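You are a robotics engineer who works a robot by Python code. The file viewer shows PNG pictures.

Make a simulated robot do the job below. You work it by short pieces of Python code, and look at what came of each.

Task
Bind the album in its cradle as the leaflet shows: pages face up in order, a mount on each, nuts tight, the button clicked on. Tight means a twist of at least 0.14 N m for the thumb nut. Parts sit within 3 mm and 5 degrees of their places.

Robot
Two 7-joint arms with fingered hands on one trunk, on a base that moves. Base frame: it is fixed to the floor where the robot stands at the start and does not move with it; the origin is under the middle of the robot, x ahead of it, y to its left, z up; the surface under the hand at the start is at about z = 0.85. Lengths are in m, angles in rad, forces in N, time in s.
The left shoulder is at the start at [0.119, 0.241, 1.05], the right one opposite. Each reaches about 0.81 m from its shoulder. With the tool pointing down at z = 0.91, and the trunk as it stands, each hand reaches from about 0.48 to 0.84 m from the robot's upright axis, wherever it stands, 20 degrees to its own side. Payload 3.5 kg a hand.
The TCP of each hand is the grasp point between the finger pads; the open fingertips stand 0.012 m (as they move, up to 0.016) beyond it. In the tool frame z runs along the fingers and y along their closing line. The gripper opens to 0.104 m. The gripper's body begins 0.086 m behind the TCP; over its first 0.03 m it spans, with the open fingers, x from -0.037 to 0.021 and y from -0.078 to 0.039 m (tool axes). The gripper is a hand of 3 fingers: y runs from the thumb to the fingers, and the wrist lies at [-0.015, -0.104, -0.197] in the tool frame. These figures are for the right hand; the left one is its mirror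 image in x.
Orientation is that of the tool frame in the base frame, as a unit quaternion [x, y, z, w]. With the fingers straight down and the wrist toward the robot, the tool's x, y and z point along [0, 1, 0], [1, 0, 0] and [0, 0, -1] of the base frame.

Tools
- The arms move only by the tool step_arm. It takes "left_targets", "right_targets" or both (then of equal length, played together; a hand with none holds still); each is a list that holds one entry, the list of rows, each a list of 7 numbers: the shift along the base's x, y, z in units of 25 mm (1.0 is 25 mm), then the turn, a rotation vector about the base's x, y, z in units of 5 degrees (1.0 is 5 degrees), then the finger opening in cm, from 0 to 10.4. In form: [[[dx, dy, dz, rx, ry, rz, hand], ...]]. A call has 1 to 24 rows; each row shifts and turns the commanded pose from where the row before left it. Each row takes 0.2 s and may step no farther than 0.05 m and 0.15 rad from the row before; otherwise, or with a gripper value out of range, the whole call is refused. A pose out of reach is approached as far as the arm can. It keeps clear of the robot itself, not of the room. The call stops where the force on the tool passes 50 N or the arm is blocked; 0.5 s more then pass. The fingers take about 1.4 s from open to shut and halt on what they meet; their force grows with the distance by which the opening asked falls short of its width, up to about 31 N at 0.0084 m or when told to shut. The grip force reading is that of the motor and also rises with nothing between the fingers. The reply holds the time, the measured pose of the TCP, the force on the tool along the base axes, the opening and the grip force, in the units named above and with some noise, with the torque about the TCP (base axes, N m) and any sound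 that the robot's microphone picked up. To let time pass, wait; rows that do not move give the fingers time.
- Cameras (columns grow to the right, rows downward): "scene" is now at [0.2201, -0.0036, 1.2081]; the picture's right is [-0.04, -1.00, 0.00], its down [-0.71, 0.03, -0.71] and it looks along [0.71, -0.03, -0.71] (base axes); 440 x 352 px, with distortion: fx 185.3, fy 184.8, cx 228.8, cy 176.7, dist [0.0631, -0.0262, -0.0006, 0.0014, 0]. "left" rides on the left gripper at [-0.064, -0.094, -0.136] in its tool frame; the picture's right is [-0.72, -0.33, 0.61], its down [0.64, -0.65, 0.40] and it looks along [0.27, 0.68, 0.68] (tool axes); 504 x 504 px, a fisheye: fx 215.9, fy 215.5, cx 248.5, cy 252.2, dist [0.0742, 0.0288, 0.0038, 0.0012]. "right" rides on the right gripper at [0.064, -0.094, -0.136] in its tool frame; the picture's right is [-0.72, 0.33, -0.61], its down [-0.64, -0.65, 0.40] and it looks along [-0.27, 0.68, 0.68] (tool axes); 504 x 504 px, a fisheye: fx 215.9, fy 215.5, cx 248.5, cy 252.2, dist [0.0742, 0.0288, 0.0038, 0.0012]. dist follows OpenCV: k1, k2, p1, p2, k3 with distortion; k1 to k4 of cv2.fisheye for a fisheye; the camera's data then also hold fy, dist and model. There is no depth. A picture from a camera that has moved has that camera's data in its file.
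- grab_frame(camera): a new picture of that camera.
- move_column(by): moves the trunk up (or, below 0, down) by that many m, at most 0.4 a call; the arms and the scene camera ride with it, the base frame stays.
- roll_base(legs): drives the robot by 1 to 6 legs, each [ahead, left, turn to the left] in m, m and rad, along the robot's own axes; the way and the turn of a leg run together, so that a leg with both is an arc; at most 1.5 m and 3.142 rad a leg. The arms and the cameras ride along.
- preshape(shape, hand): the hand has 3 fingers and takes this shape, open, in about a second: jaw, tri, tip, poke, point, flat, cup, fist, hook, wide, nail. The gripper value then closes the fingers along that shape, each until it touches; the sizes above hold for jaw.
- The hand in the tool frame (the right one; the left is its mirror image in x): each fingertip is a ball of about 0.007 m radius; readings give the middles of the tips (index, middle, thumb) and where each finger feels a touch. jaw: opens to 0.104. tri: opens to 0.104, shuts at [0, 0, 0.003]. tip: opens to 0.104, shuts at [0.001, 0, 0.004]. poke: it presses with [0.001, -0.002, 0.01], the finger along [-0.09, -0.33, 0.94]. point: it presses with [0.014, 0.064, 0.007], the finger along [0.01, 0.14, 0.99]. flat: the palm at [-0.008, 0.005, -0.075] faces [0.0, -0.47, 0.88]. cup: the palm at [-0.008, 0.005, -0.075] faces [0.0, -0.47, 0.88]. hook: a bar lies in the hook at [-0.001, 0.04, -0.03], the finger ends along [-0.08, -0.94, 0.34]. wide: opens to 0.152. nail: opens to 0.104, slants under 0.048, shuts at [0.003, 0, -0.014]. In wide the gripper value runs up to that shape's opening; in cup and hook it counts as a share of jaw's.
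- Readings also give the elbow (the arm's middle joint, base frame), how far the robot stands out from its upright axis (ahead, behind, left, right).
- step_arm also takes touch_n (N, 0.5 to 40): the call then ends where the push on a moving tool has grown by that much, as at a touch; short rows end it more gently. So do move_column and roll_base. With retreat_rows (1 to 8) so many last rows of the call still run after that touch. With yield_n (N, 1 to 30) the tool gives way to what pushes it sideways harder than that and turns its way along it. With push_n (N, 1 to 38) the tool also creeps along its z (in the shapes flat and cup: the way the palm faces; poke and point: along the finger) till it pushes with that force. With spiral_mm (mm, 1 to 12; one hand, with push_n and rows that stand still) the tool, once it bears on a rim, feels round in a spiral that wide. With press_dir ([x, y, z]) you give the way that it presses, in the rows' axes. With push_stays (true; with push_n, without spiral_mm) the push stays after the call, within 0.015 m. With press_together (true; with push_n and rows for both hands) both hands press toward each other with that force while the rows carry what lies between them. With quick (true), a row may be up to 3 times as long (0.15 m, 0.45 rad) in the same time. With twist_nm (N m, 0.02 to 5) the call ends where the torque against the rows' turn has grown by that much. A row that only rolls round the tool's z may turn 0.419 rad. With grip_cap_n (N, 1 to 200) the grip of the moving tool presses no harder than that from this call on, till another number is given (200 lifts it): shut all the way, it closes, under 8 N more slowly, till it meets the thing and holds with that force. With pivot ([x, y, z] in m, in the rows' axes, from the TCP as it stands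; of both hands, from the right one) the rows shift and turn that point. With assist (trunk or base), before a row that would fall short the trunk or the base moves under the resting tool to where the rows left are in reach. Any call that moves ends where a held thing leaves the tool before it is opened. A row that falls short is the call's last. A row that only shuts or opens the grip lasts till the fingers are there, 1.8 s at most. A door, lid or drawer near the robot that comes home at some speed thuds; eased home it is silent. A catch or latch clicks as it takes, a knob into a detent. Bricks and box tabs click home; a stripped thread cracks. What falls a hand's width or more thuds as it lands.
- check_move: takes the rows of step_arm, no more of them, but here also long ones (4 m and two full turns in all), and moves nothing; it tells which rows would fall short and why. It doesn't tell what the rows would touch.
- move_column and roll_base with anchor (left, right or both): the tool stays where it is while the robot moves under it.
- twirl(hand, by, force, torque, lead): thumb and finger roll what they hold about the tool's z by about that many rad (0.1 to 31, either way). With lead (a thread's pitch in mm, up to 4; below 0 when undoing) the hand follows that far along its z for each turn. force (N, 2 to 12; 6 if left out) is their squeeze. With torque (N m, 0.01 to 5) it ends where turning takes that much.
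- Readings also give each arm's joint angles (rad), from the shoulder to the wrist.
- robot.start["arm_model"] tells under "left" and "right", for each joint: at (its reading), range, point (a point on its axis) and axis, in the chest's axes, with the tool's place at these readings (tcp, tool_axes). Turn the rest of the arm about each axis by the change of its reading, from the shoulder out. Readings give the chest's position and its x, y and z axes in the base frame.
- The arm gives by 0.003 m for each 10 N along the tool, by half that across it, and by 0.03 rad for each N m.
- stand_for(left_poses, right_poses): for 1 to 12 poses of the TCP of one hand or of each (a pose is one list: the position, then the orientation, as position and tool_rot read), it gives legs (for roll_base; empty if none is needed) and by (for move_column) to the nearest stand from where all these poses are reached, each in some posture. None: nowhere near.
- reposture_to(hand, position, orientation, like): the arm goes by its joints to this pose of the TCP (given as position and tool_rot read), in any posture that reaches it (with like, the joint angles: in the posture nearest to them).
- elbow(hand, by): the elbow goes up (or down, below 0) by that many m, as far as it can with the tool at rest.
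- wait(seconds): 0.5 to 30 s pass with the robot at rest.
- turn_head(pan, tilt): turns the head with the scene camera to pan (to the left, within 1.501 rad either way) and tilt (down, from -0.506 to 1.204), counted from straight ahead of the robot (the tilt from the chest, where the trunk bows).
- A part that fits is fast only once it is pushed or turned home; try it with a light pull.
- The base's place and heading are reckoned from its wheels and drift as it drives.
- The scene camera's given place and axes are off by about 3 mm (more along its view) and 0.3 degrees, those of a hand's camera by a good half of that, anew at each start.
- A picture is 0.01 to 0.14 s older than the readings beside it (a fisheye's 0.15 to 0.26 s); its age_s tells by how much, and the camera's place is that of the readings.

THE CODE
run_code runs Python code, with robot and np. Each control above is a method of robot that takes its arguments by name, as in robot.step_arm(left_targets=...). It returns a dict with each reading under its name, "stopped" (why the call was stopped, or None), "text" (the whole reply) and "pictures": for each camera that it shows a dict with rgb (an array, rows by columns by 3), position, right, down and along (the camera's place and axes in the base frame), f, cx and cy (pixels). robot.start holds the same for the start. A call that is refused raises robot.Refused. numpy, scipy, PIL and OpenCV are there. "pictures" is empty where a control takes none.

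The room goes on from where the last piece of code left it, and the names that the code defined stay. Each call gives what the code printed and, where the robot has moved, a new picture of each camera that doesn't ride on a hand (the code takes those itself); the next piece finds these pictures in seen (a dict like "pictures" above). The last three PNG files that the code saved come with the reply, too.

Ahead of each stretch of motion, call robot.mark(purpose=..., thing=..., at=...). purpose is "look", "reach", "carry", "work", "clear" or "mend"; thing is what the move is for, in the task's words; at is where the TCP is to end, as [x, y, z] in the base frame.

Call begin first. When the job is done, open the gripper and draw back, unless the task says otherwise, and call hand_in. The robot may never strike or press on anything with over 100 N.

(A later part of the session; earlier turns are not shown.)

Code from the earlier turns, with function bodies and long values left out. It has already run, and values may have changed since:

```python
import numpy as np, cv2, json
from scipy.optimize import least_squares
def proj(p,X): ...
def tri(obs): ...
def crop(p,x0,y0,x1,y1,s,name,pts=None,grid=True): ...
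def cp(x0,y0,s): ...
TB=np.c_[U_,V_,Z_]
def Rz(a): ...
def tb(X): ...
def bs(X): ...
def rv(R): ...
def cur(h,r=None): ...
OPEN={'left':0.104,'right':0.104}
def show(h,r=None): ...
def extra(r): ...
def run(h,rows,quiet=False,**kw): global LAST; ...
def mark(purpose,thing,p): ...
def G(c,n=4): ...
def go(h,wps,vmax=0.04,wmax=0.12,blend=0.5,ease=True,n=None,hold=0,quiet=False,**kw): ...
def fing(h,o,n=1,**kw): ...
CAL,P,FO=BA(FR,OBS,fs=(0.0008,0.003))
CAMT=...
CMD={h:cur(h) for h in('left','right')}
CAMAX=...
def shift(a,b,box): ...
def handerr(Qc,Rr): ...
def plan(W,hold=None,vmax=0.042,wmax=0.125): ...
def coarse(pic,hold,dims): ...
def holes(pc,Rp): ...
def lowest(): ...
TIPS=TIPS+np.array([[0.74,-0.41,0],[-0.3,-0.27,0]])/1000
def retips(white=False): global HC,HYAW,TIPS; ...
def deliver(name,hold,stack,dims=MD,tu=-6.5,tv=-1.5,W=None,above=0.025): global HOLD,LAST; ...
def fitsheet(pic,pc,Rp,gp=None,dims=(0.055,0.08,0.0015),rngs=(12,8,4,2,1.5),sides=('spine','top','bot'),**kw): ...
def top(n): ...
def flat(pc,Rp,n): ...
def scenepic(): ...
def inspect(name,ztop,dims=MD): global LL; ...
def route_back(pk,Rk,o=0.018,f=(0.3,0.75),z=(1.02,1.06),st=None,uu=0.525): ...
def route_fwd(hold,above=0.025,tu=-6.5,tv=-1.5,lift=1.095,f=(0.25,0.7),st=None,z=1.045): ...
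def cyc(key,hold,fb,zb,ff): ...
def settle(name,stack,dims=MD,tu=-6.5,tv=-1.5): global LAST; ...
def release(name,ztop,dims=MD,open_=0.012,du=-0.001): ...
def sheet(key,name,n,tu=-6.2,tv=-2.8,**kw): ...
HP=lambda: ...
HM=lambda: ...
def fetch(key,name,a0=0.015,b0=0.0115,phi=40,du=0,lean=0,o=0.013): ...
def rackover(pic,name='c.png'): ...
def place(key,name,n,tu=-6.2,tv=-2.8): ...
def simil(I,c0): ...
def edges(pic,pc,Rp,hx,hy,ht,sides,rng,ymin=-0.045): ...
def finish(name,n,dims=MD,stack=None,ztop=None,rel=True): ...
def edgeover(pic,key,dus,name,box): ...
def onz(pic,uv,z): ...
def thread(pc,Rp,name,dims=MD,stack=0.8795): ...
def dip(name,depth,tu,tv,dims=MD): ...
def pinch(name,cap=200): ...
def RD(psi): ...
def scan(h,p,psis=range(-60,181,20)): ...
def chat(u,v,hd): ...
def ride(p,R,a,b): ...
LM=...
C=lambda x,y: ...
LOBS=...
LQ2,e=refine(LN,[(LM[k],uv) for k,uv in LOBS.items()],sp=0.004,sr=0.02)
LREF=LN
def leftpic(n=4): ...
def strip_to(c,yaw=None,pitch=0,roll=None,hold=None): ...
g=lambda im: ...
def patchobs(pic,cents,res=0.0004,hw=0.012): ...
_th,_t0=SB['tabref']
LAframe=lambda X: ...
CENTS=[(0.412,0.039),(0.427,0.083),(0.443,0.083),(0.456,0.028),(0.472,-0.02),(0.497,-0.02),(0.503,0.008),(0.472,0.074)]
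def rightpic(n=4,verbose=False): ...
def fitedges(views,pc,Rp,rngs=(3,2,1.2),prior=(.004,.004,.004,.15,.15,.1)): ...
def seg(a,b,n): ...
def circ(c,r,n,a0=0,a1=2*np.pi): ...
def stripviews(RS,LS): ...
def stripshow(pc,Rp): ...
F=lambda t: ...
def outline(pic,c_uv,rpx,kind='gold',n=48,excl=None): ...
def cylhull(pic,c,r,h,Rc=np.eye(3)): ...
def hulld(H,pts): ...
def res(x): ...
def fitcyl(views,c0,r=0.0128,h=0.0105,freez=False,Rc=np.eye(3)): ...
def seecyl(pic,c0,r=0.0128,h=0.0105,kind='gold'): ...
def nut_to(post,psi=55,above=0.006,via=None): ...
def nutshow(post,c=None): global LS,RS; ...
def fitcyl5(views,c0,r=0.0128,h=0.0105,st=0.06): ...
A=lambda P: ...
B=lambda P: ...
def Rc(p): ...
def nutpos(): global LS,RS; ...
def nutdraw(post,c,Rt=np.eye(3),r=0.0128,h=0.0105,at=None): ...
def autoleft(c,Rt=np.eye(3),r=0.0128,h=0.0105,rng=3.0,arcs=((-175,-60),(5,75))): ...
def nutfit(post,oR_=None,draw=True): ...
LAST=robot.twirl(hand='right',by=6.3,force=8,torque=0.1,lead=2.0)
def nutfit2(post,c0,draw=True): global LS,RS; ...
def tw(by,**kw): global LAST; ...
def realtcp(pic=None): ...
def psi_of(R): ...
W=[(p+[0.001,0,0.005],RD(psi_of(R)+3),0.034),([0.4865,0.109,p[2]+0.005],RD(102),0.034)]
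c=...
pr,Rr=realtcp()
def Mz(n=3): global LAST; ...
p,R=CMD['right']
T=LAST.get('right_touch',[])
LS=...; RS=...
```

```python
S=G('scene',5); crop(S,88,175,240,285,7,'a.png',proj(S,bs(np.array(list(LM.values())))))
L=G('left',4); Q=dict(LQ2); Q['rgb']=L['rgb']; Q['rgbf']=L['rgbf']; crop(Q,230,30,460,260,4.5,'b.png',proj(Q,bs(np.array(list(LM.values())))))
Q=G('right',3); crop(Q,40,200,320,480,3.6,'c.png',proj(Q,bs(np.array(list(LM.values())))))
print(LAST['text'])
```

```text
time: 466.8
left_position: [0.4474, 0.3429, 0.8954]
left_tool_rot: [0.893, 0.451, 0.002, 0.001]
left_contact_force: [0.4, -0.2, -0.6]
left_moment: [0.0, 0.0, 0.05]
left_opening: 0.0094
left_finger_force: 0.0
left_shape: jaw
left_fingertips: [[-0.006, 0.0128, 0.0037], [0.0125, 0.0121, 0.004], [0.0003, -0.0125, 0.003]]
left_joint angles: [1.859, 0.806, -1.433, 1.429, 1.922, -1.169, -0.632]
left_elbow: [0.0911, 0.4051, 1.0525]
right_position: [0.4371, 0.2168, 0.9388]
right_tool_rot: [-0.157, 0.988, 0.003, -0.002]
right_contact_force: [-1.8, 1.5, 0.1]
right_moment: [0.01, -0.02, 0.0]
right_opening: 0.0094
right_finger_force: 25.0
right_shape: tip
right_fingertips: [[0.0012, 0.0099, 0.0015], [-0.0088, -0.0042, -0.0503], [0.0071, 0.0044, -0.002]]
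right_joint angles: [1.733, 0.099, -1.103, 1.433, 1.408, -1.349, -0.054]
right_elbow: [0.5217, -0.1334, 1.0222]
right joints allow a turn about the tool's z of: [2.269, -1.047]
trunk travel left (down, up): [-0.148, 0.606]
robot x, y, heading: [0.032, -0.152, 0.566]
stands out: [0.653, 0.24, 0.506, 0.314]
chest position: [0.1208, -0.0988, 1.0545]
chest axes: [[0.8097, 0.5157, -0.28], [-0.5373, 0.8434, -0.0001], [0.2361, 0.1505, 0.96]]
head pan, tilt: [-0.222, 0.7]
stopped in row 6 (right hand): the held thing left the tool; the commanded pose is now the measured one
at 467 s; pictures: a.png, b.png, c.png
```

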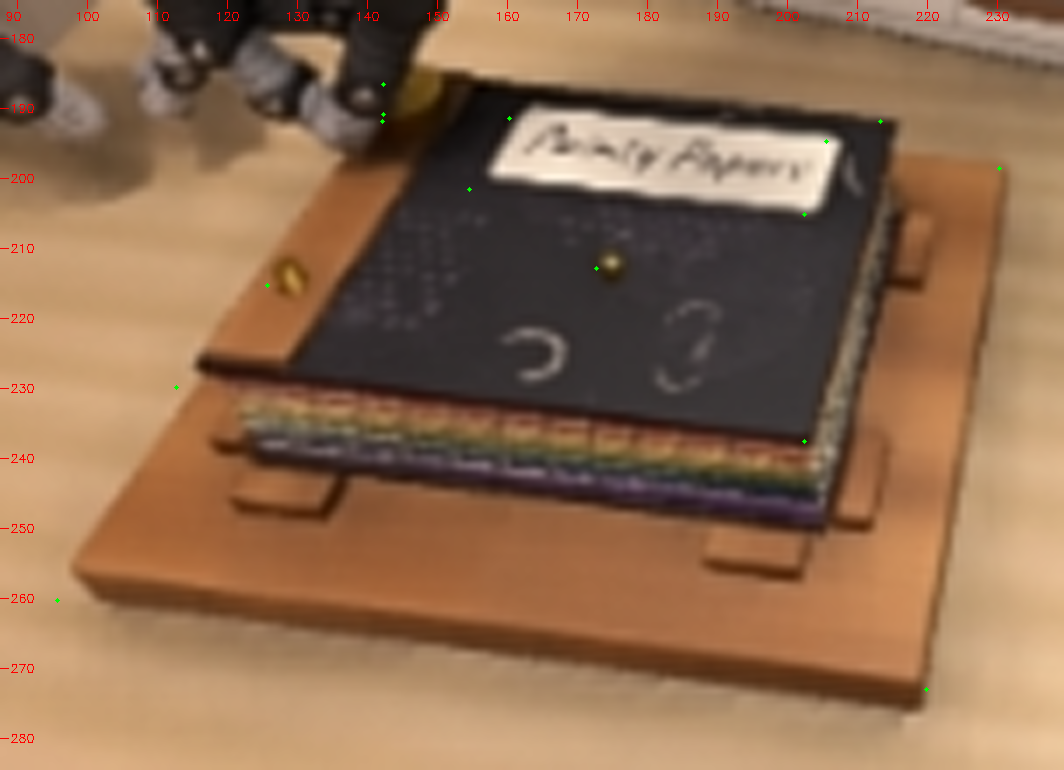

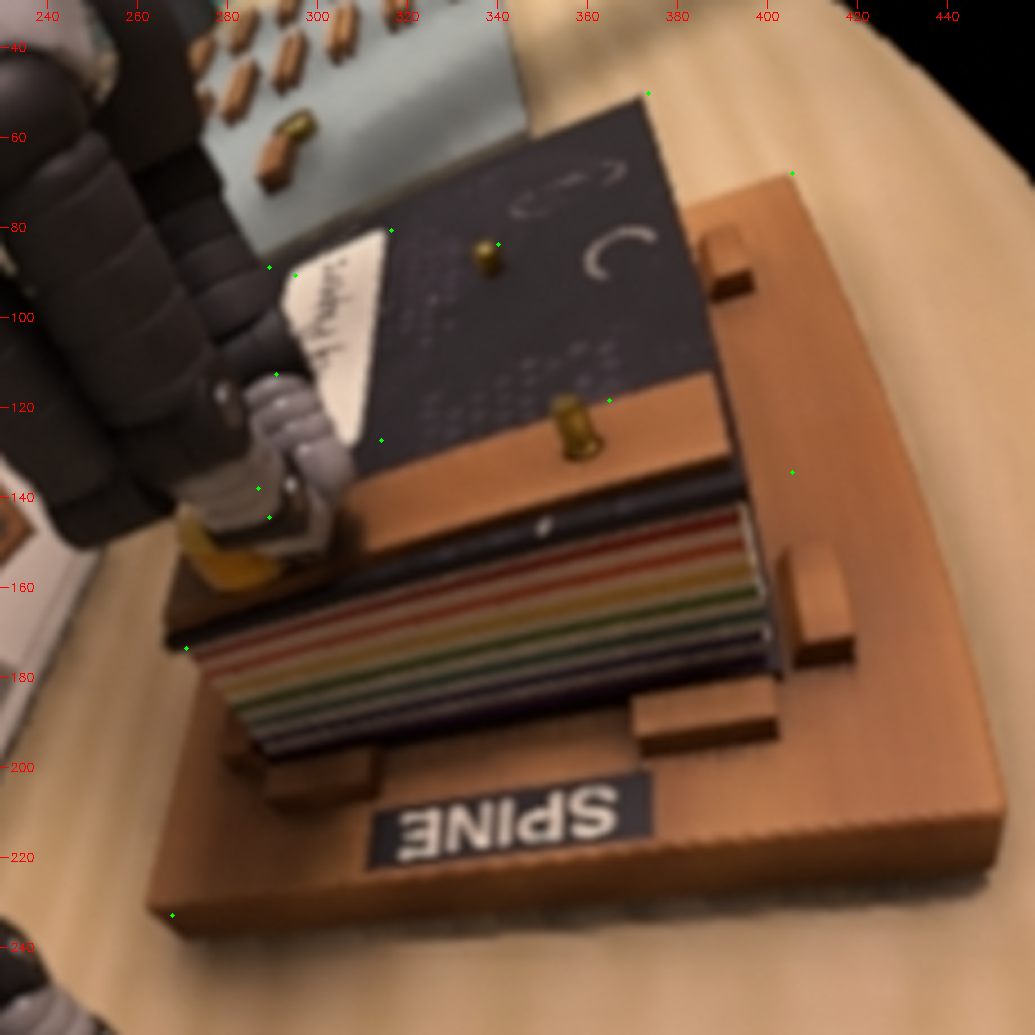

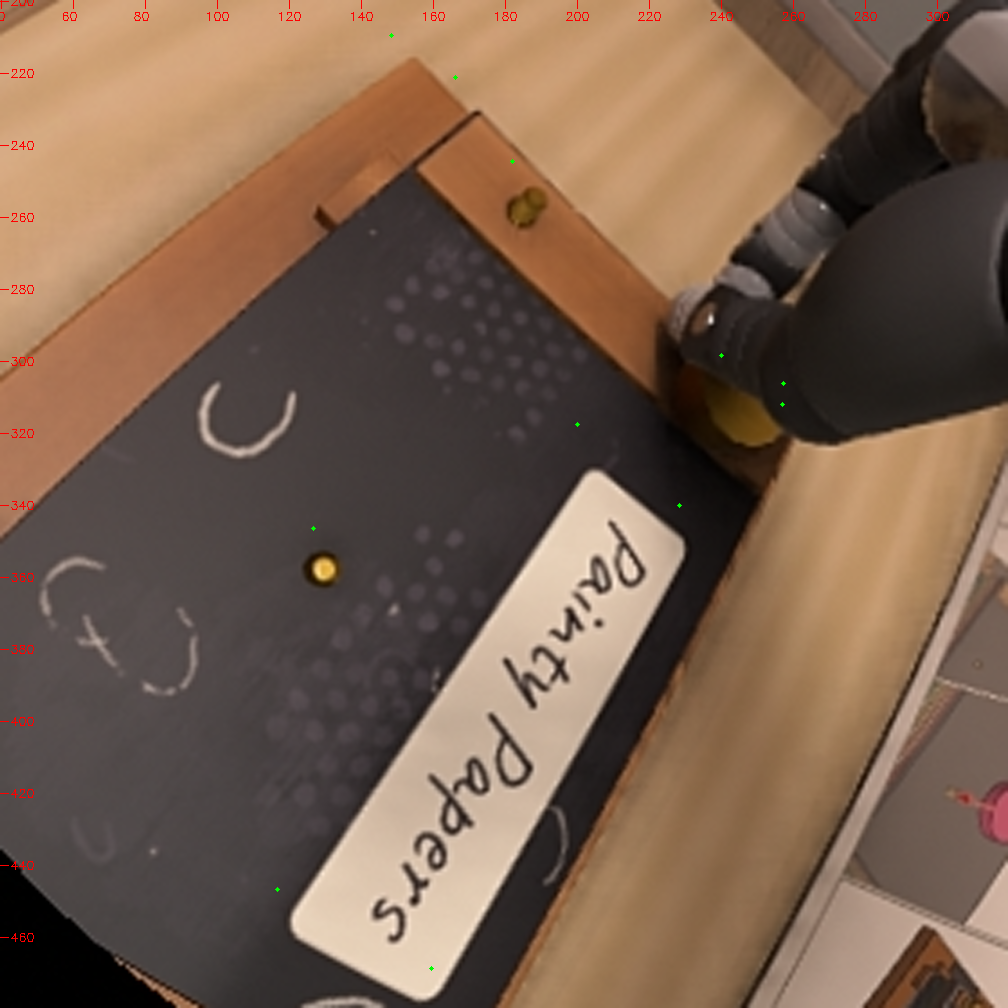

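```python
p,R=cur('right'); CMD['right']=(p,R); OPEN['right']=0.0
mark('mend','thumb nut',(0.492,0.107,0.937))
go('right',[(p+[-0.0015,0.001,0.008],R,0),(p+[0.006,-0.002,0.024],RD(103),0.02)],vmax=0.008,wmax=0.08,quiet=True); show('right')
LAST=robot.preshape(shape='tri',hand='right'); OPEN['right']=0.104; print(LAST['right_fingertips'])
def leftpic(n=4):
    L=G('left',n); Q=dict(LQ2); Q['rgb']=L['rgb']; Q['rgbf']=L['rgbf']; Q['sh']=None; return Q
LS=leftpic(6); print(shift(LREF,LS,(170,20,235,90)))
crop(LS,250,70,415,200,7,'a.png',proj(LS,bs(np.array(list(LM.values())))))
S=G('scene',6); crop(S,88,175,240,285,7,'b.png')
RS=G('right',4); crop(RS,130,210,290,370,6,'c.png')
```

```text
right t 468.3 p [0.488 0.104 0.962] F [-0.3 -0.4 -0.3] M [ 0.02 -0.01  0.02] open 0.021 gf 0.1 q [1.778, 0.059, -1.054, 1.3, 1.518, -1.421, -0.269] stop None
[[0.008, 0.0577, 0.0023], [-0.0104, 0.0519, 0.0052], [-0.0002, -0.0577, 0.0014]]
(array([  2.3401, -15.1783], dtype=float32), 0.3000266146971358)
at 479 s; pictures: scene, a.png, b.png, c.png
```

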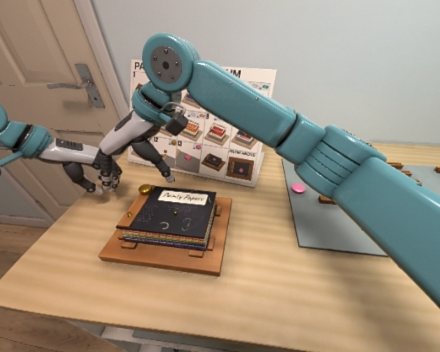

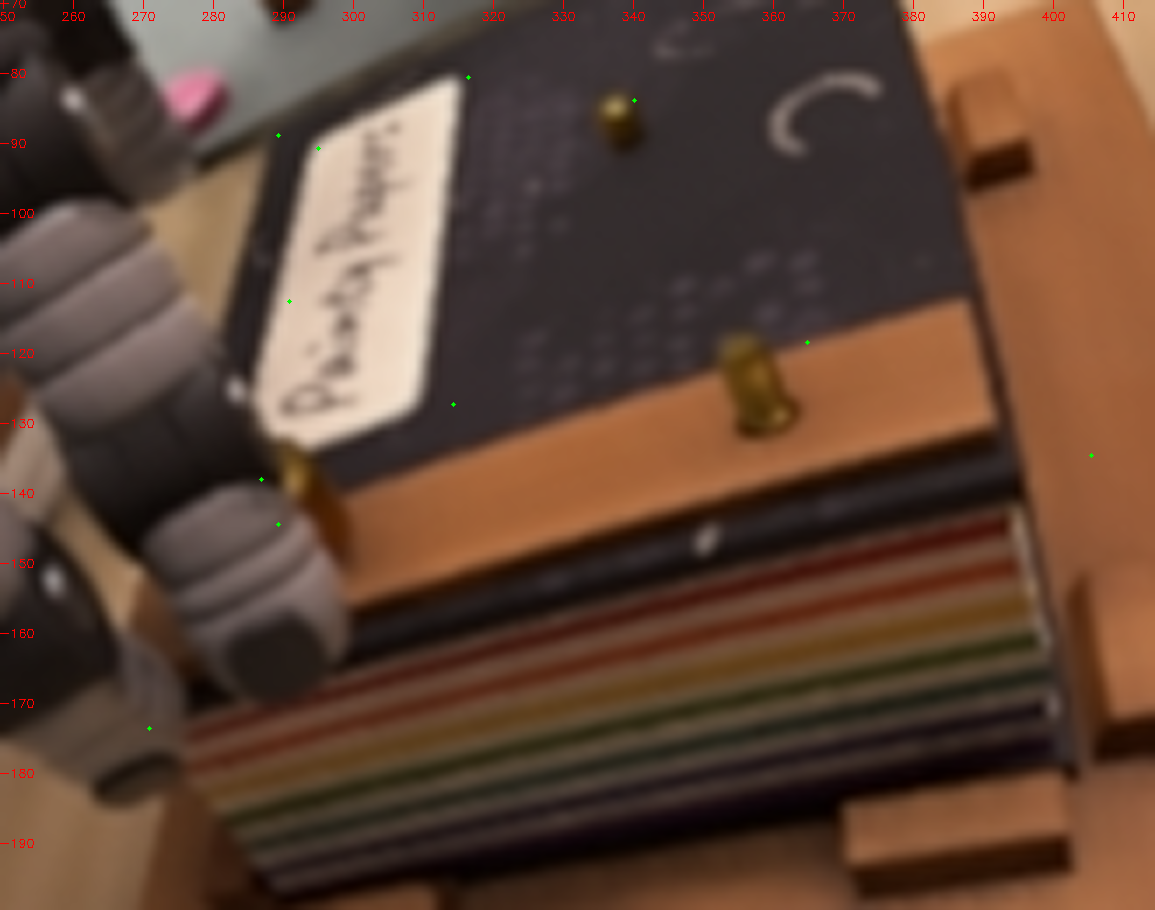

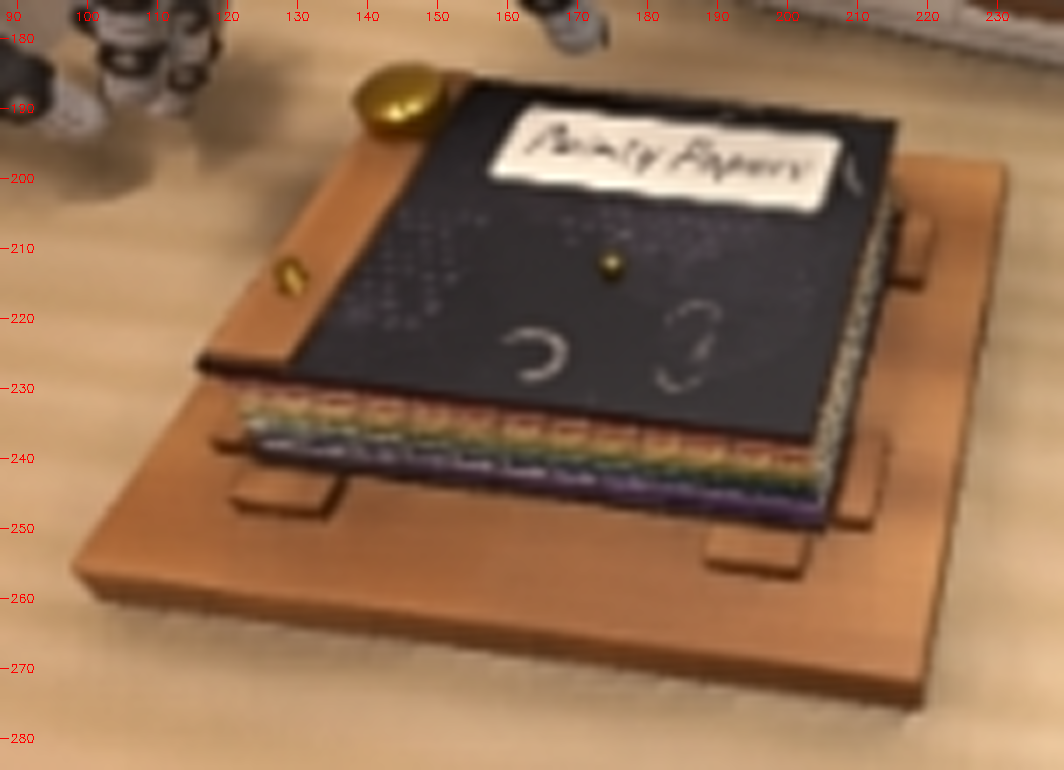

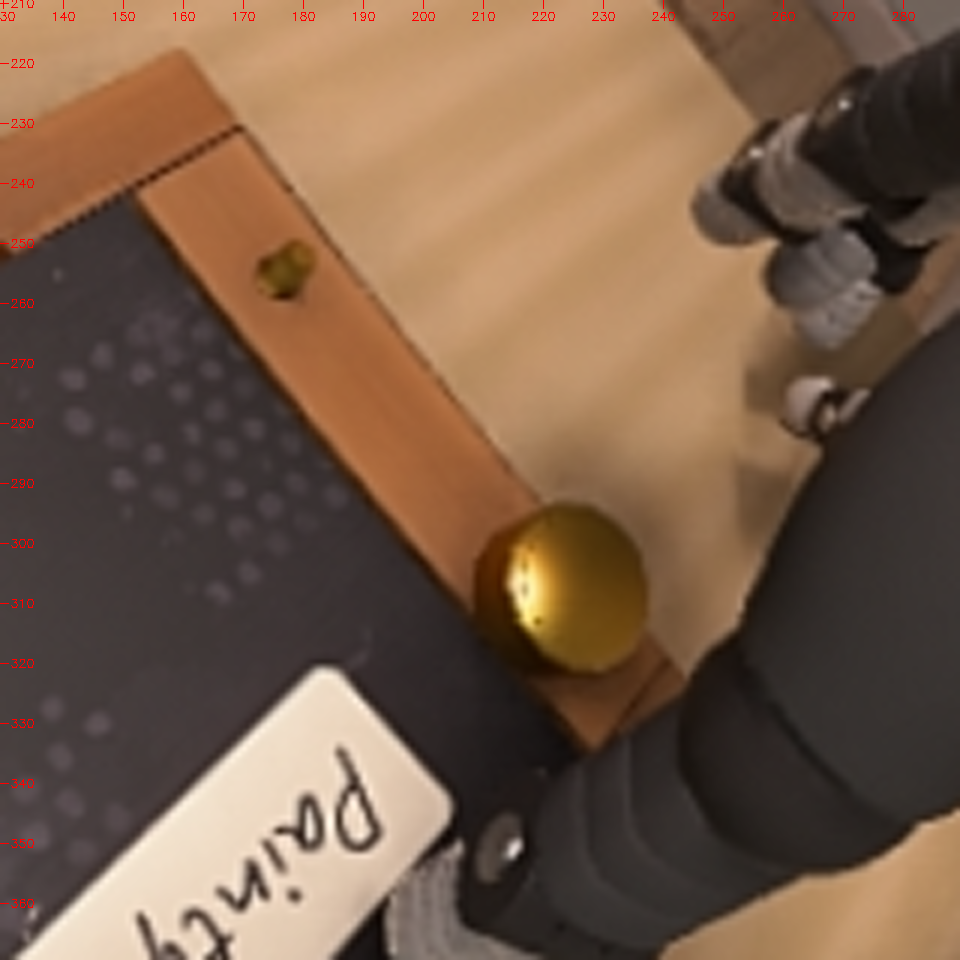

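```python
A=lambda x,y: np.array(cp(250,70,7)(x,y)); B=lambda x,y: np.array(cp(88,175,7)(x,y)); C=lambda x,y: np.array(cp(130,210,6)(x,y))
Ln={'lab_nr':A(461,73),'lab_fr':A(311,141),'lab_nl':A(421,409),'stud_top':A(617,104),'fc_nl':A(1022,478)}
Sn={'fc_fr':B(897,121),'lab_fl':B(527,105),'lab_fr':B(843,135),'lab_nl':B(487,178),'lab_nr':B(820,214),'fc_nl':B(195,362)}
LM0={k:v.copy() for k,v in LM.items()}; TIPS0=TIPS.copy(); PIV=TIPS0[0]*[1,1,0]
mv=lambda X,x: (np.atleast_2d(X)-PIV)@Rz(x[2]).T+PIV+[x[0],x[1],0]
def res(x):
    r=[(proj(LQ2,bs(mv(LM0[k],x)))[0]-proj(LQ2,bs(LM0[k][None]))[0])-(uv-LOBS[k]) for k,uv in Ln.items()]
    r+=[proj(S,bs(mv(LM0[k],x)))[0]-uv for k,uv in Sn.items()]
    return np.concatenate(r)
s=least_squares(res,np.zeros(3),x_scale=1e-3); XC=s.x; print('cover',XC[:2]*1e3,np.degrees(XC[2]),np.round(s.fun,1))
def setcover(x):
    global LAframe,CENTS,XC
    XC=np.array(x); inv=lambda X: (X-PIV-[XC[0],XC[1],0])@Rz(XC[2])+PIV
    LAframe=lambda X: inv(X)@Rz(_th).T+_t0; CENTS=[tuple(mv(np.r_[c,0],XC)[0][:2]) for c in CENTS0]
    for k in LM0:
        if k[:2]!='cr' and k[:3]!='tip': LM[k]=mv(LM0[k],XC)[0]
CENTS0=[(0.412,0.039),(0.427,0.083),(0.443,0.083),(0.456,0.028),(0.472,-0.02),(0.497,-0.02),(0.503,0.008),(0.472,0.074)]; setcover(XC)
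RS=rightpic(4,True)
tn=onz(RS,C(298,257),0.935); print('near tip',tn)
c0=np.r_[mv(TIPS0[0],XC)[0][:2],0.9272]
oN=np.array([C(*q) for q in [(570,503),(610,520),(640,560),(648,600),(635,645),(600,670),(560,676),(510,655),(480,615),(475,575),(495,535),(530,512)]])
cN,md,n=fitcyl([(RS,oN)],c0); print('nut',cN,md,np.linalg.norm(cN[:2]-tn[:2]),np.degrees(np.arctan2(*(cN[:2]-tn[:2])[::-1])))
print('left check',proj(LS,bs(tn[None])),A(741,345))
ob=[(S,'cr_nl',B(71,564)),(S,'cr_fr',B(1006,165)),(S,'cr_nr',B(922,683))]
s=least_squares(lambda x: np.concatenate([proj(p,bs(mv(LM0[k],x)))[0]-uv for p,k,uv in ob]),np.zeros(3),x_scale=1e-3); print('cradle',s.x[:2]*1e3,np.degrees(s.x[2]),np.round(s.fun,1))
```

```text
cover [ 6.4641 -3.6264] -2.145696119865034 [ 0.5 -0.3 -0.  -0.1  0.1  0.2 -0.2  0.4 -0.3 -0.6 -0.3 -0.2  0.2  0.3 -0.4  0.5  0.  -0.2 -0.6 -0.5 -0.   0.1]
[([0.41591426624499045, 0.03819547644283157], 0.9, np.float64(2.6), np.float64(-2.4)), ([0.4325511402070748, 0.08160301524393986], 0.97, np.float64(2.3), np.float64(-2.5)), ([0.4485399218206243, 0.08100396389871017], 0.97, np.float64(2.3), np.float64(-2.4)), ([0.45947156788240623, 0.02555579788413463], 0.91, np.float64(2.5), np.float64(-2.4)), ([0.47366319546026664, -0.023009598301743525], 0.89, np.float64(3.0), np.float64(-2.3)), ([0.49864566673143773, -0.02394561602866492], 0.95, np.float64(2.6), np.float64(-2.4)), ([0.5056897996906707, 0.0038101075405855694], 0.96, np.float64(2.5), np.float64(-2.4)), ([0.47718262211349105, 0.07092449367785976], 0.97, np.float64(2.4), np.float64(-2.6))]
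[[-0.1, 0.0], [0.1, 0.2], [0.1, 0.2], [0.0, 0.0], [-0.5, -0.2], [-0.0, -0.0], [0.2, -0.0], [0.1, -0.1]] [-2.9543  1.661   0.0265]
near tip [0.4287 0.1072 0.935 ]
nut [0.4925 0.1061 0.9272] 0.42 0.06382611308622936 -0.9568970559945585
left check [[355.4114 119.4069]] [355.3571 118.7857]
cradle [ 7.2024 -1.6089] -1.7812228526501015 [ 0.1  0.4  0.4  0.1 -0.4 -0.3]
at 483 s; pictures: none, as the robot has not moved
```

```python
TIPS=np.array([[0.4925,0.1061,0.9342],[0.4287,0.1072,0.9342]])
pr,Rr=realtcp(); p,R=cur('right'); off=pr-p; print(off*1e3)
Rn=RD(104); tgt=TIPS[0]*[1,1,0]+[0,0,0.941]-Rn@[-0.001,0.0,0]
mark('reach','thumb nut',tgt-[0,0,0.004])
go('right',[(tgt-off+[0,0,0.012],Rn,0.04),(tgt-off,Rn,0.036)],vmax=0.005,hold=1,quiet=True); show('right'); print(LAST['right_fingertips'],LAST.get('right_touch'))
def nutrel(post):
    global RS,LS
    RS=rightpic(); LS=leftpic(); pr,Rr=realtcp(); q=Rr.T@(np.r_[TIPS[post][:2],0.9262]-pr); print('post foot in tool mm',np.round(q*1e3,1)); nutdraw(post,np.r_[TIPS[post][:2],0.9272]); return q
q=nutrel(0)
```

```text
[-0.2043  4.6394 -0.2849]
right t 485.6 p [0.4916 0.1011 0.9394] F [-0.2  1.2  0.3] M [ 0.02 -0.03 -0.02] open 0.0359 gf 0.1 q [1.731, 0.08, -1.063, 1.318, 1.508, -1.401, -0.305] stop None
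[[0.0074, 0.0239, 0.0027], [-0.0086, 0.0252, 0.004], [0.0002, -0.0239, 0.0031]] None
post foot in tool mm [-1.1  1.4 13.9]
at 486 s; pictures: scene, a.png, b.png
```

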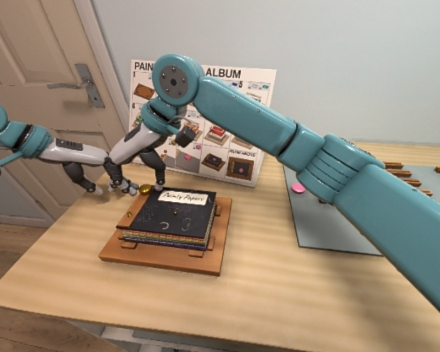

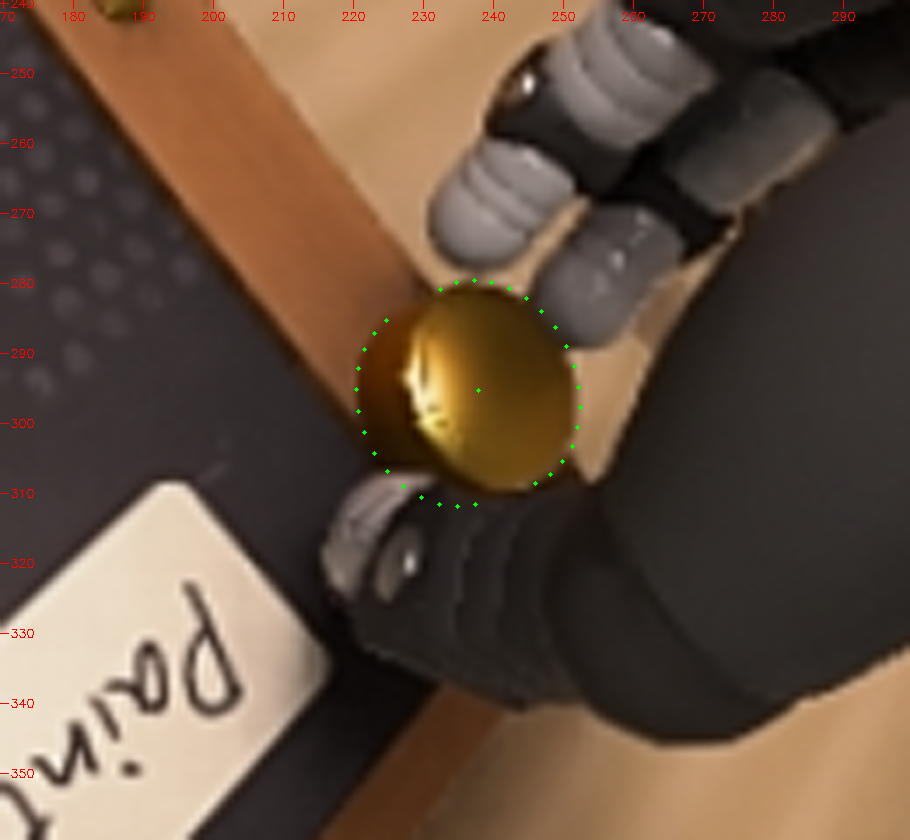

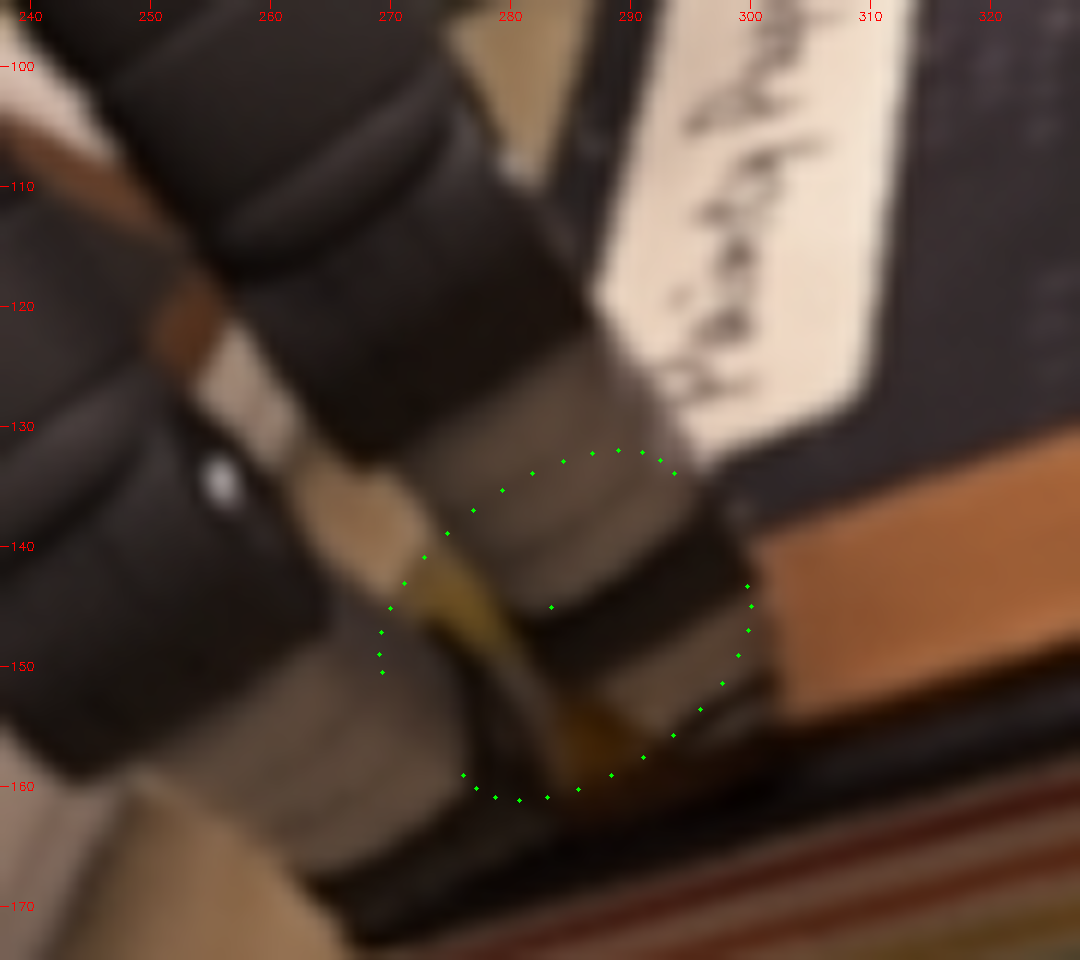

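```python
Q=G('right',1); pr,Rr=realtcp(Q); p,R=cur('right'); print('bias in tool',R.T@(pr-p)*1e3,np.degrees(rv(R.T@Rr)))
print(CAL['right'],CAMT['right'])
CAMP=R.T@(tb(Q['position'])-p); CAMR=Rc(Q)@TB@R   # rows: camera axes in the tool frame
def realtcp(pic=None):
    pic=pic or RS; Rr=(Rc(pic)@TB).T@CAMR; return tb(pic['position'])-Rr@CAMP,Rr
q=nutrel(0); print('real-reading',(realtcp()[0]-p)*1e3)
pr,Rr=realtcp(); X=pr+np.array(LAST['right_fingertips'])@Rr.T; print(X)
crop(LS,238,100,328,180,12,'b.png',proj(LS,bs(X))); S=G('scene',5); crop(S,110,165,170,210,16,'c.png',proj(S,bs(X)))
```

```text
bias in tool [-2.149   0.6848 -0.5849] [-0.2542 -0.0311  0.0296]
[ 0.0002 -0.0001  0.0015 -0.     -0.0007 -0.0003] (array([ 0.064, -0.094, -0.136]), array([-0.27,  0.68,  0.68]))
post foot in tool mm [-3.2  2.1 13.2]
real-reading [-1.7211  2.1774  0.0177]
[[0.477  0.1247 0.9367]
 [0.4922 0.1298 0.9354]
 [0.4954 0.08   0.9363]]
at 486 s; pictures: a.png, b.png, c.png
```

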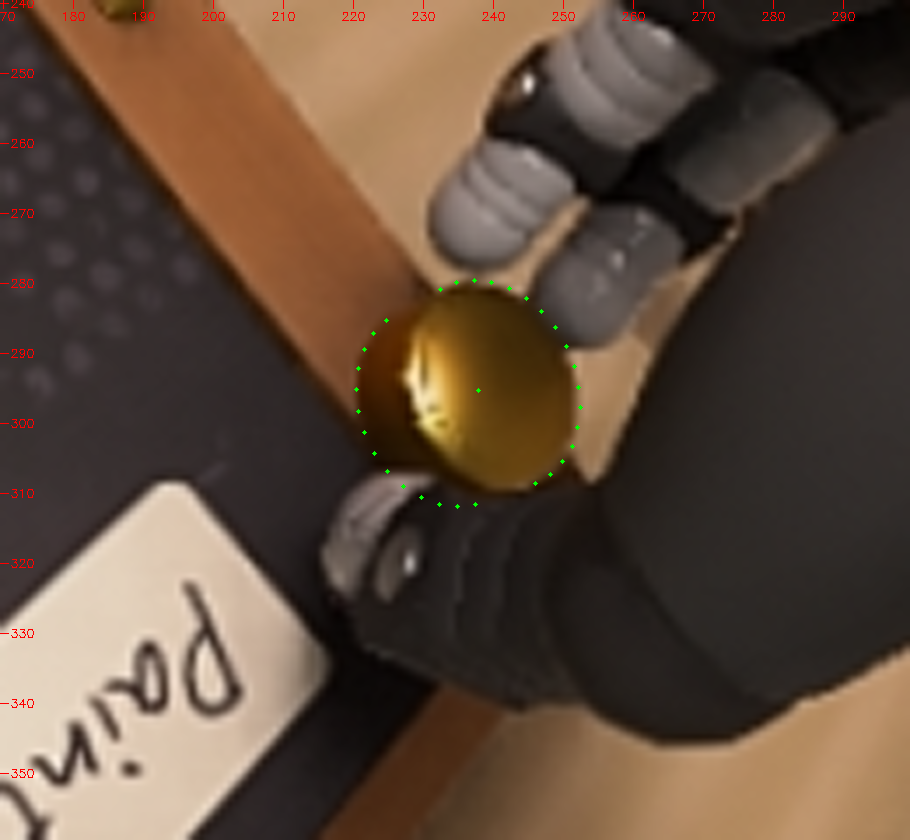

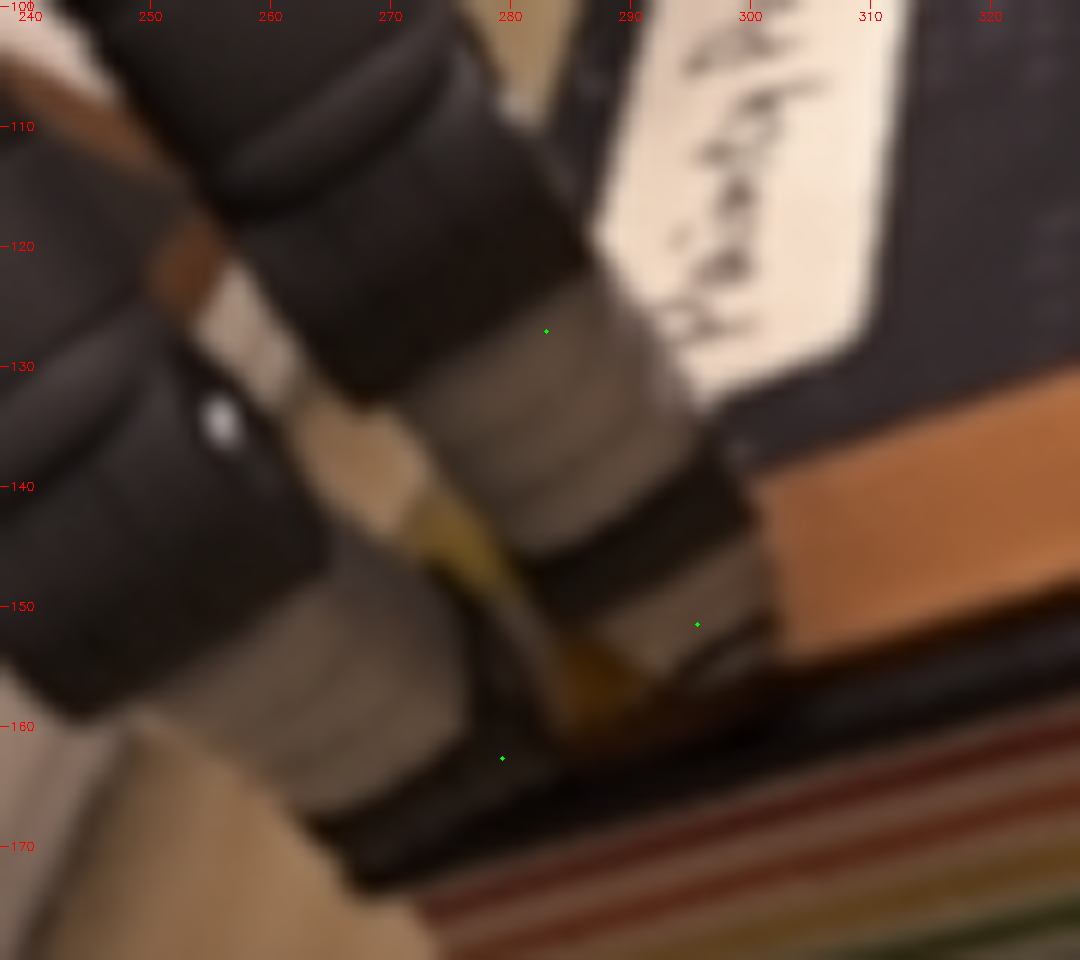

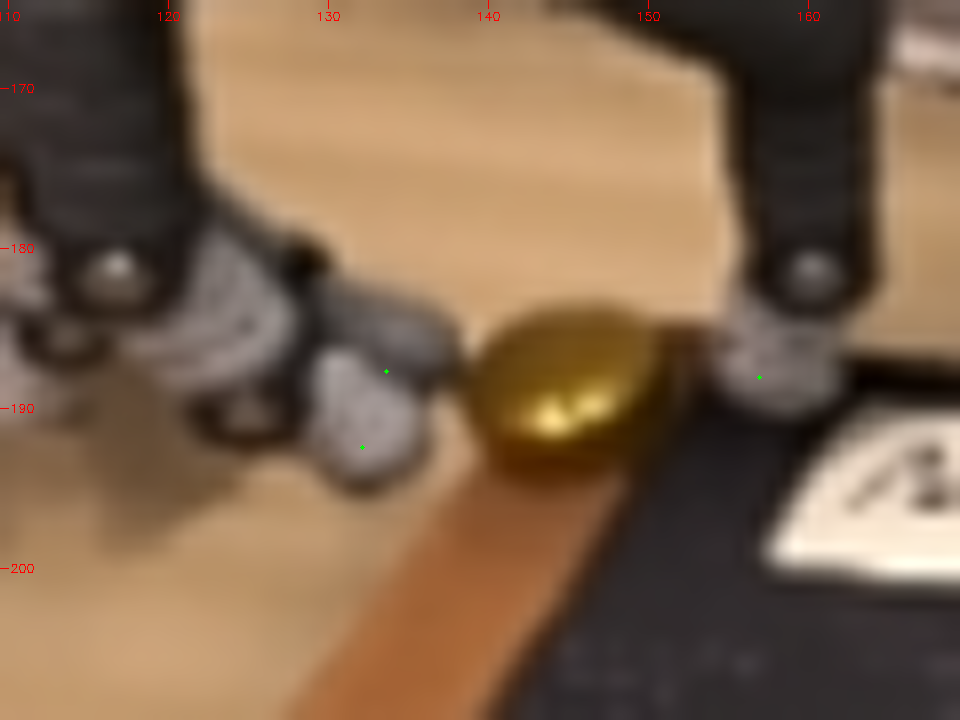

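```python
A=cp(170,240,7); C=cp(110,165,16); B=cp(238,100,12)
Xi,e1=tri([(RS,np.array(A(477,217))),(S,np.array(C(366,432)))]); Xm,e2=tri([(RS,np.array(A(590,295))),(S,np.array(C(405,345)))]); Xn,e3=tri([(RS,np.array(A(468,386))),(S,np.array(C(566,394)))])
print(tb(Xi),e1,tb(Xm),e2,tb(Xn),e3)
print('index-nut in tool',Rr.T@(tb(Xi)-tb(Xn))*1e3,'middle-nut',Rr.T@(tb(Xm)-tb(Xn))*1e3)
print('proj tips right',proj(RS,bs(X)),A(477,217),A(590,295))
```

```text
[0.4773 0.1223 0.9381] [array([ 1.5, -1.1]), array([0.7, 0.5])] [0.4948 0.1275 0.9376] [array([ 0.4, -0.2]), array([0.1, 0.1])] [0.4911 0.1049 0.9347] [array([0., 0.]), array([-0.,  0.])]
index-nut in tool [ 9.2578 20.1968 -3.3812] middle-nut [-9.0029 21.0605 -2.9731]
proj tips right [[239.4403 268.2131]
 [251.9672 278.5847]
 [223.9038 318.1685]] [237.6429 270.5   ] [253.7857 281.6429]
at 486 s; pictures: none, as the robot has not moved
```

```python
p,R=CMD['right']; mark('work','thumb nut',p+R@[0,0.002,0.003])
go('right',[(p+R@[-0.0005,0.002,0.003],R,0.036)],n=2,ease=False,quiet=True); show('right'); print(LAST.get('right_touch'))
fing('right',0.0,3,quiet=True,grip_cap_n=10,yield_n=2); extra(LAST); show('right'); print(LAST['right_fingertips'],LAST['right_moment'])
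q=nutrel(0); S=G('scene',5); crop(S,110,165,170,210,16,'c.png')
```

```text
right t 486.3 p [0.4937 0.102  0.9375] F [0.1 0.2 0.4] M [-0.03 -0.03  0.01] open 0.0357 gf 0.2 q [1.726, 0.077, -1.065, 1.312, 1.504, -1.398, -0.312] stop None
None
  > left_mean force: [0.35, -0.43, 0.32]
  > right_mean force: [-0.16, -0.16, -0.16]
  > right_touch: [[0.0064, 0.0125, 0.0032], [-0.0058, 0.0153, 0.002], [0.0003, -0.0095, 0.0007]]
  > right joints allow a turn about the tool's z of: [2.443, -0.698]
right t 488.0 p [0.4951 0.1023 0.9363] F [0.7 0.4 0.5] M [0.03 0.   0.02] open 0.0203 gf 10.2 q [1.726, 0.077, -1.065, 1.312, 1.503, -1.396, -0.311] stop None
[[0.0097, 0.0158, 0.0037], [-0.0097, 0.0185, 0.0042], [-0.0001, -0.0151, 0.003]] [0.03, 0.01, 0.02]
post foot in tool mm [-2.4  0.9  9.7]
at 488 s; pictures: scene, a.png, b.png, c.png
```

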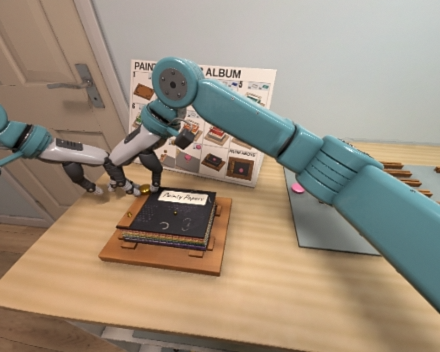

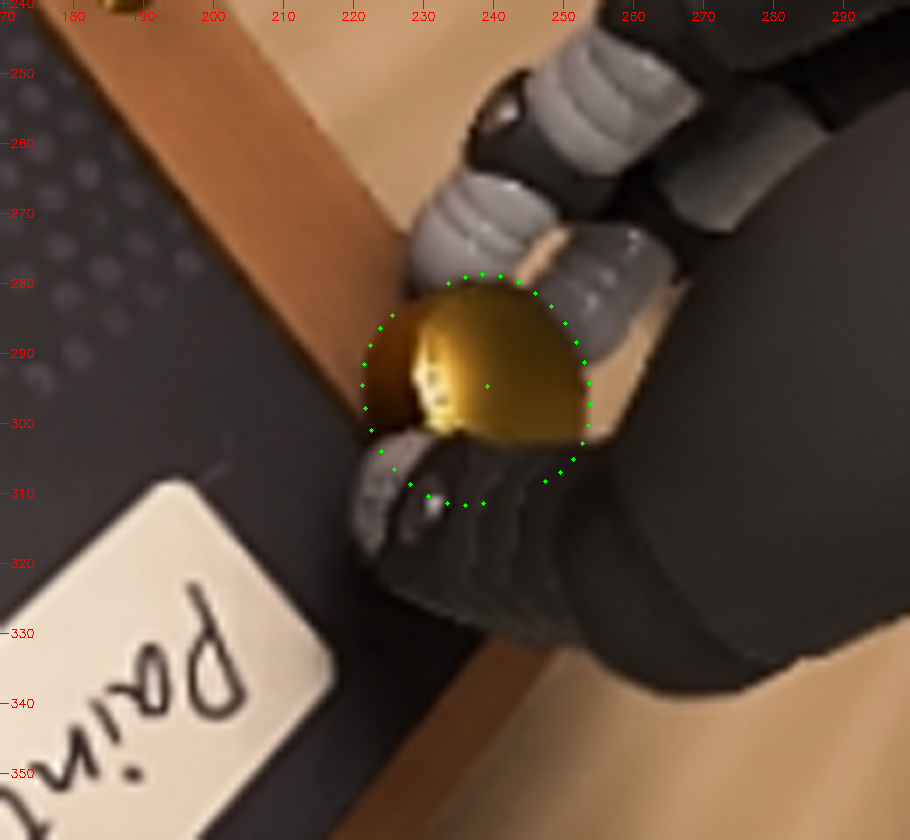

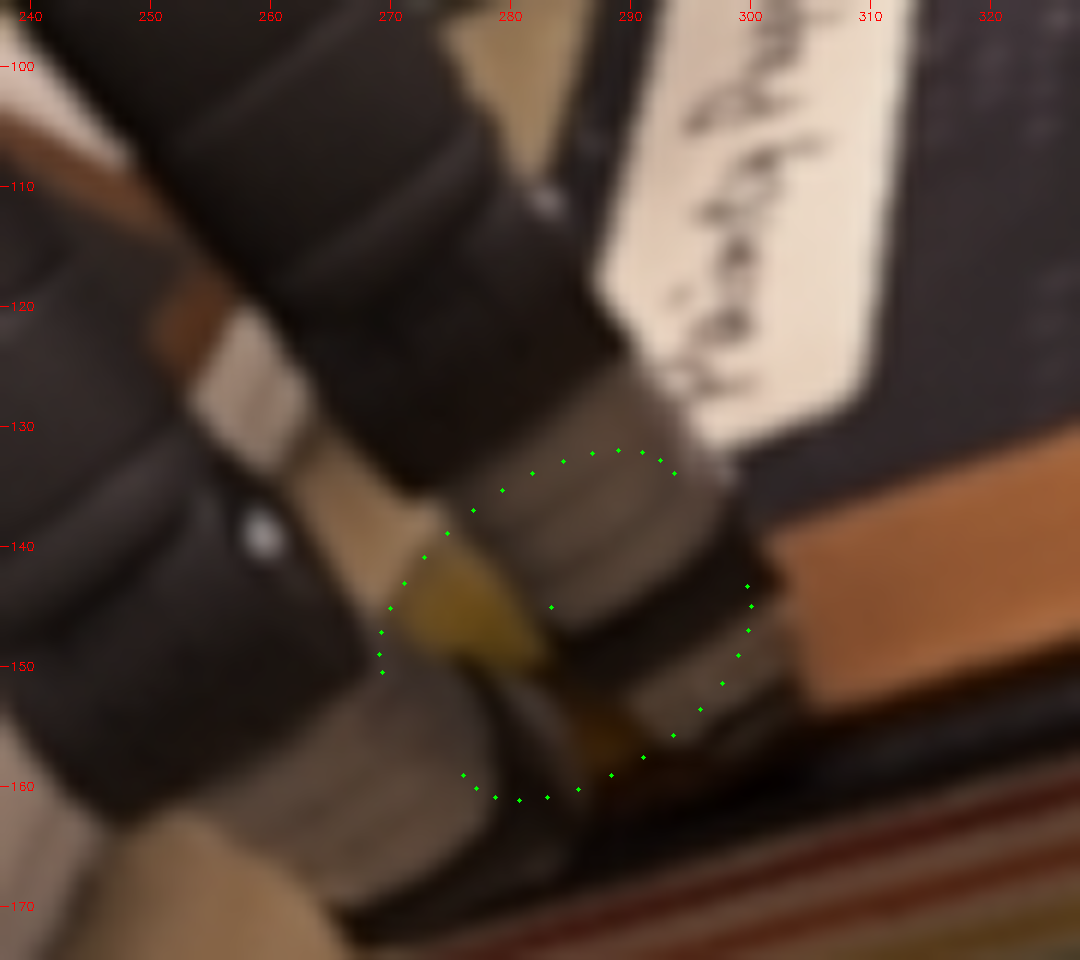

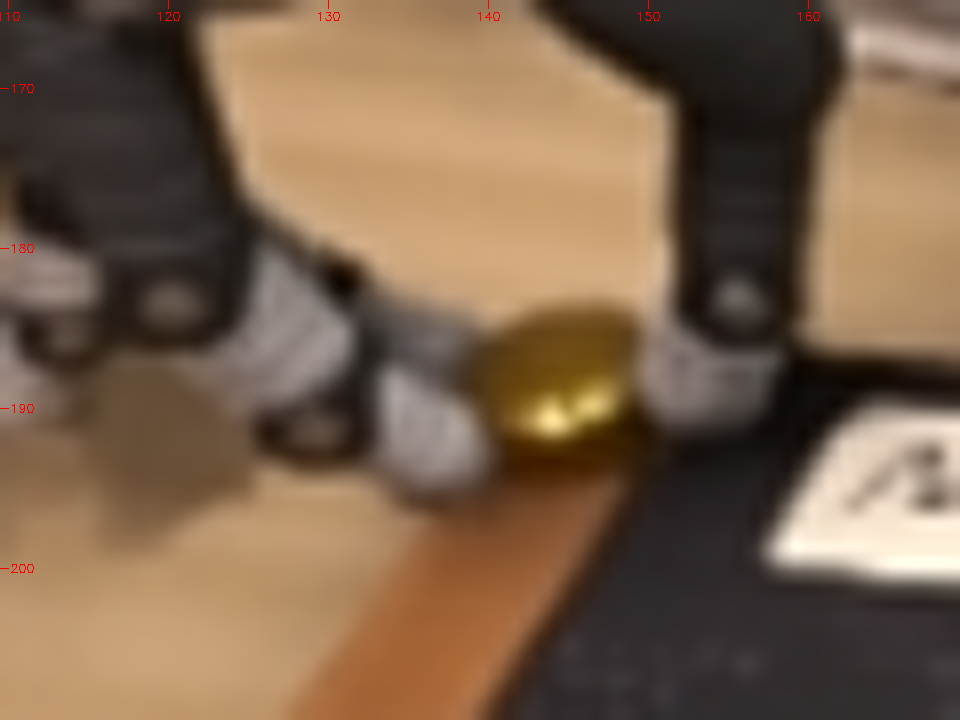

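```python
def wr(): 
    p,R=cur('right'); return 'psi %.1f Mz %.2f F %s tips %s touch %s gf %.1f'%(psi_of(R),LAST['right_moment'][2],LAST['right_contact_force'],LAST['right_fingertips'],LAST.get('right_touch'),LAST['right_finger_force'])
fing('right',0.0,3,quiet=True,grip_cap_n=22); print(wr())
T=LAST.get('right_touch',[])
if sum(isinstance(t,list) for t in T)==3 and np.linalg.norm(LAST['right_contact_force'])<3:
    p,R=cur('right'); piv=(TB@R@[0,0.003,0]).tolist()
    run('right',[[0,0,0,0,0,-0.3,0]]*12,quiet=True,twist_nm=0.16,pivot=piv); print(LAST['stopped']); print(wr()); CMD['right']=cur('right')
    print([l for l in LAST['text'].split('\n') if 'sound' in l or 'heard' in l or 'crack' in l])
    q=nutrel(0)
```

```text
psi 104.0 Mz 0.04 F [-1.6, -1.1, -0.1] tips [[0.0085, 0.0165, 0.0032], [-0.0098, 0.0177, 0.0032], [-0.0004, -0.0144, 0.0026]] touch [[0.0051, 0.0132, 0.0026], [-0.007, 0.0149, 0.0028], [0.0005, -0.0089, 0.0011]] gf 22.3
stopped in row 10 (right hand): the torque grew by the amount asked; the commanded pose is now the measured one
psi 91.7 Mz 0.09 F [-2.7, 0.2, -0.4] tips [[0.0076, 0.0124, 0.0034], [-0.0098, 0.0177, 0.0032], [0.0069, -0.0111, 0.0021]] touch [[0.0043, 0.0103, 0.0016], [-0.0077, 0.014, 0.0035], [0.0044, -0.0072, 0.0001]] gf 22.3
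[]
post foot in tool mm [-5.3  1.   8.8]
at 492 s; pictures: scene, a.png, b.png
```

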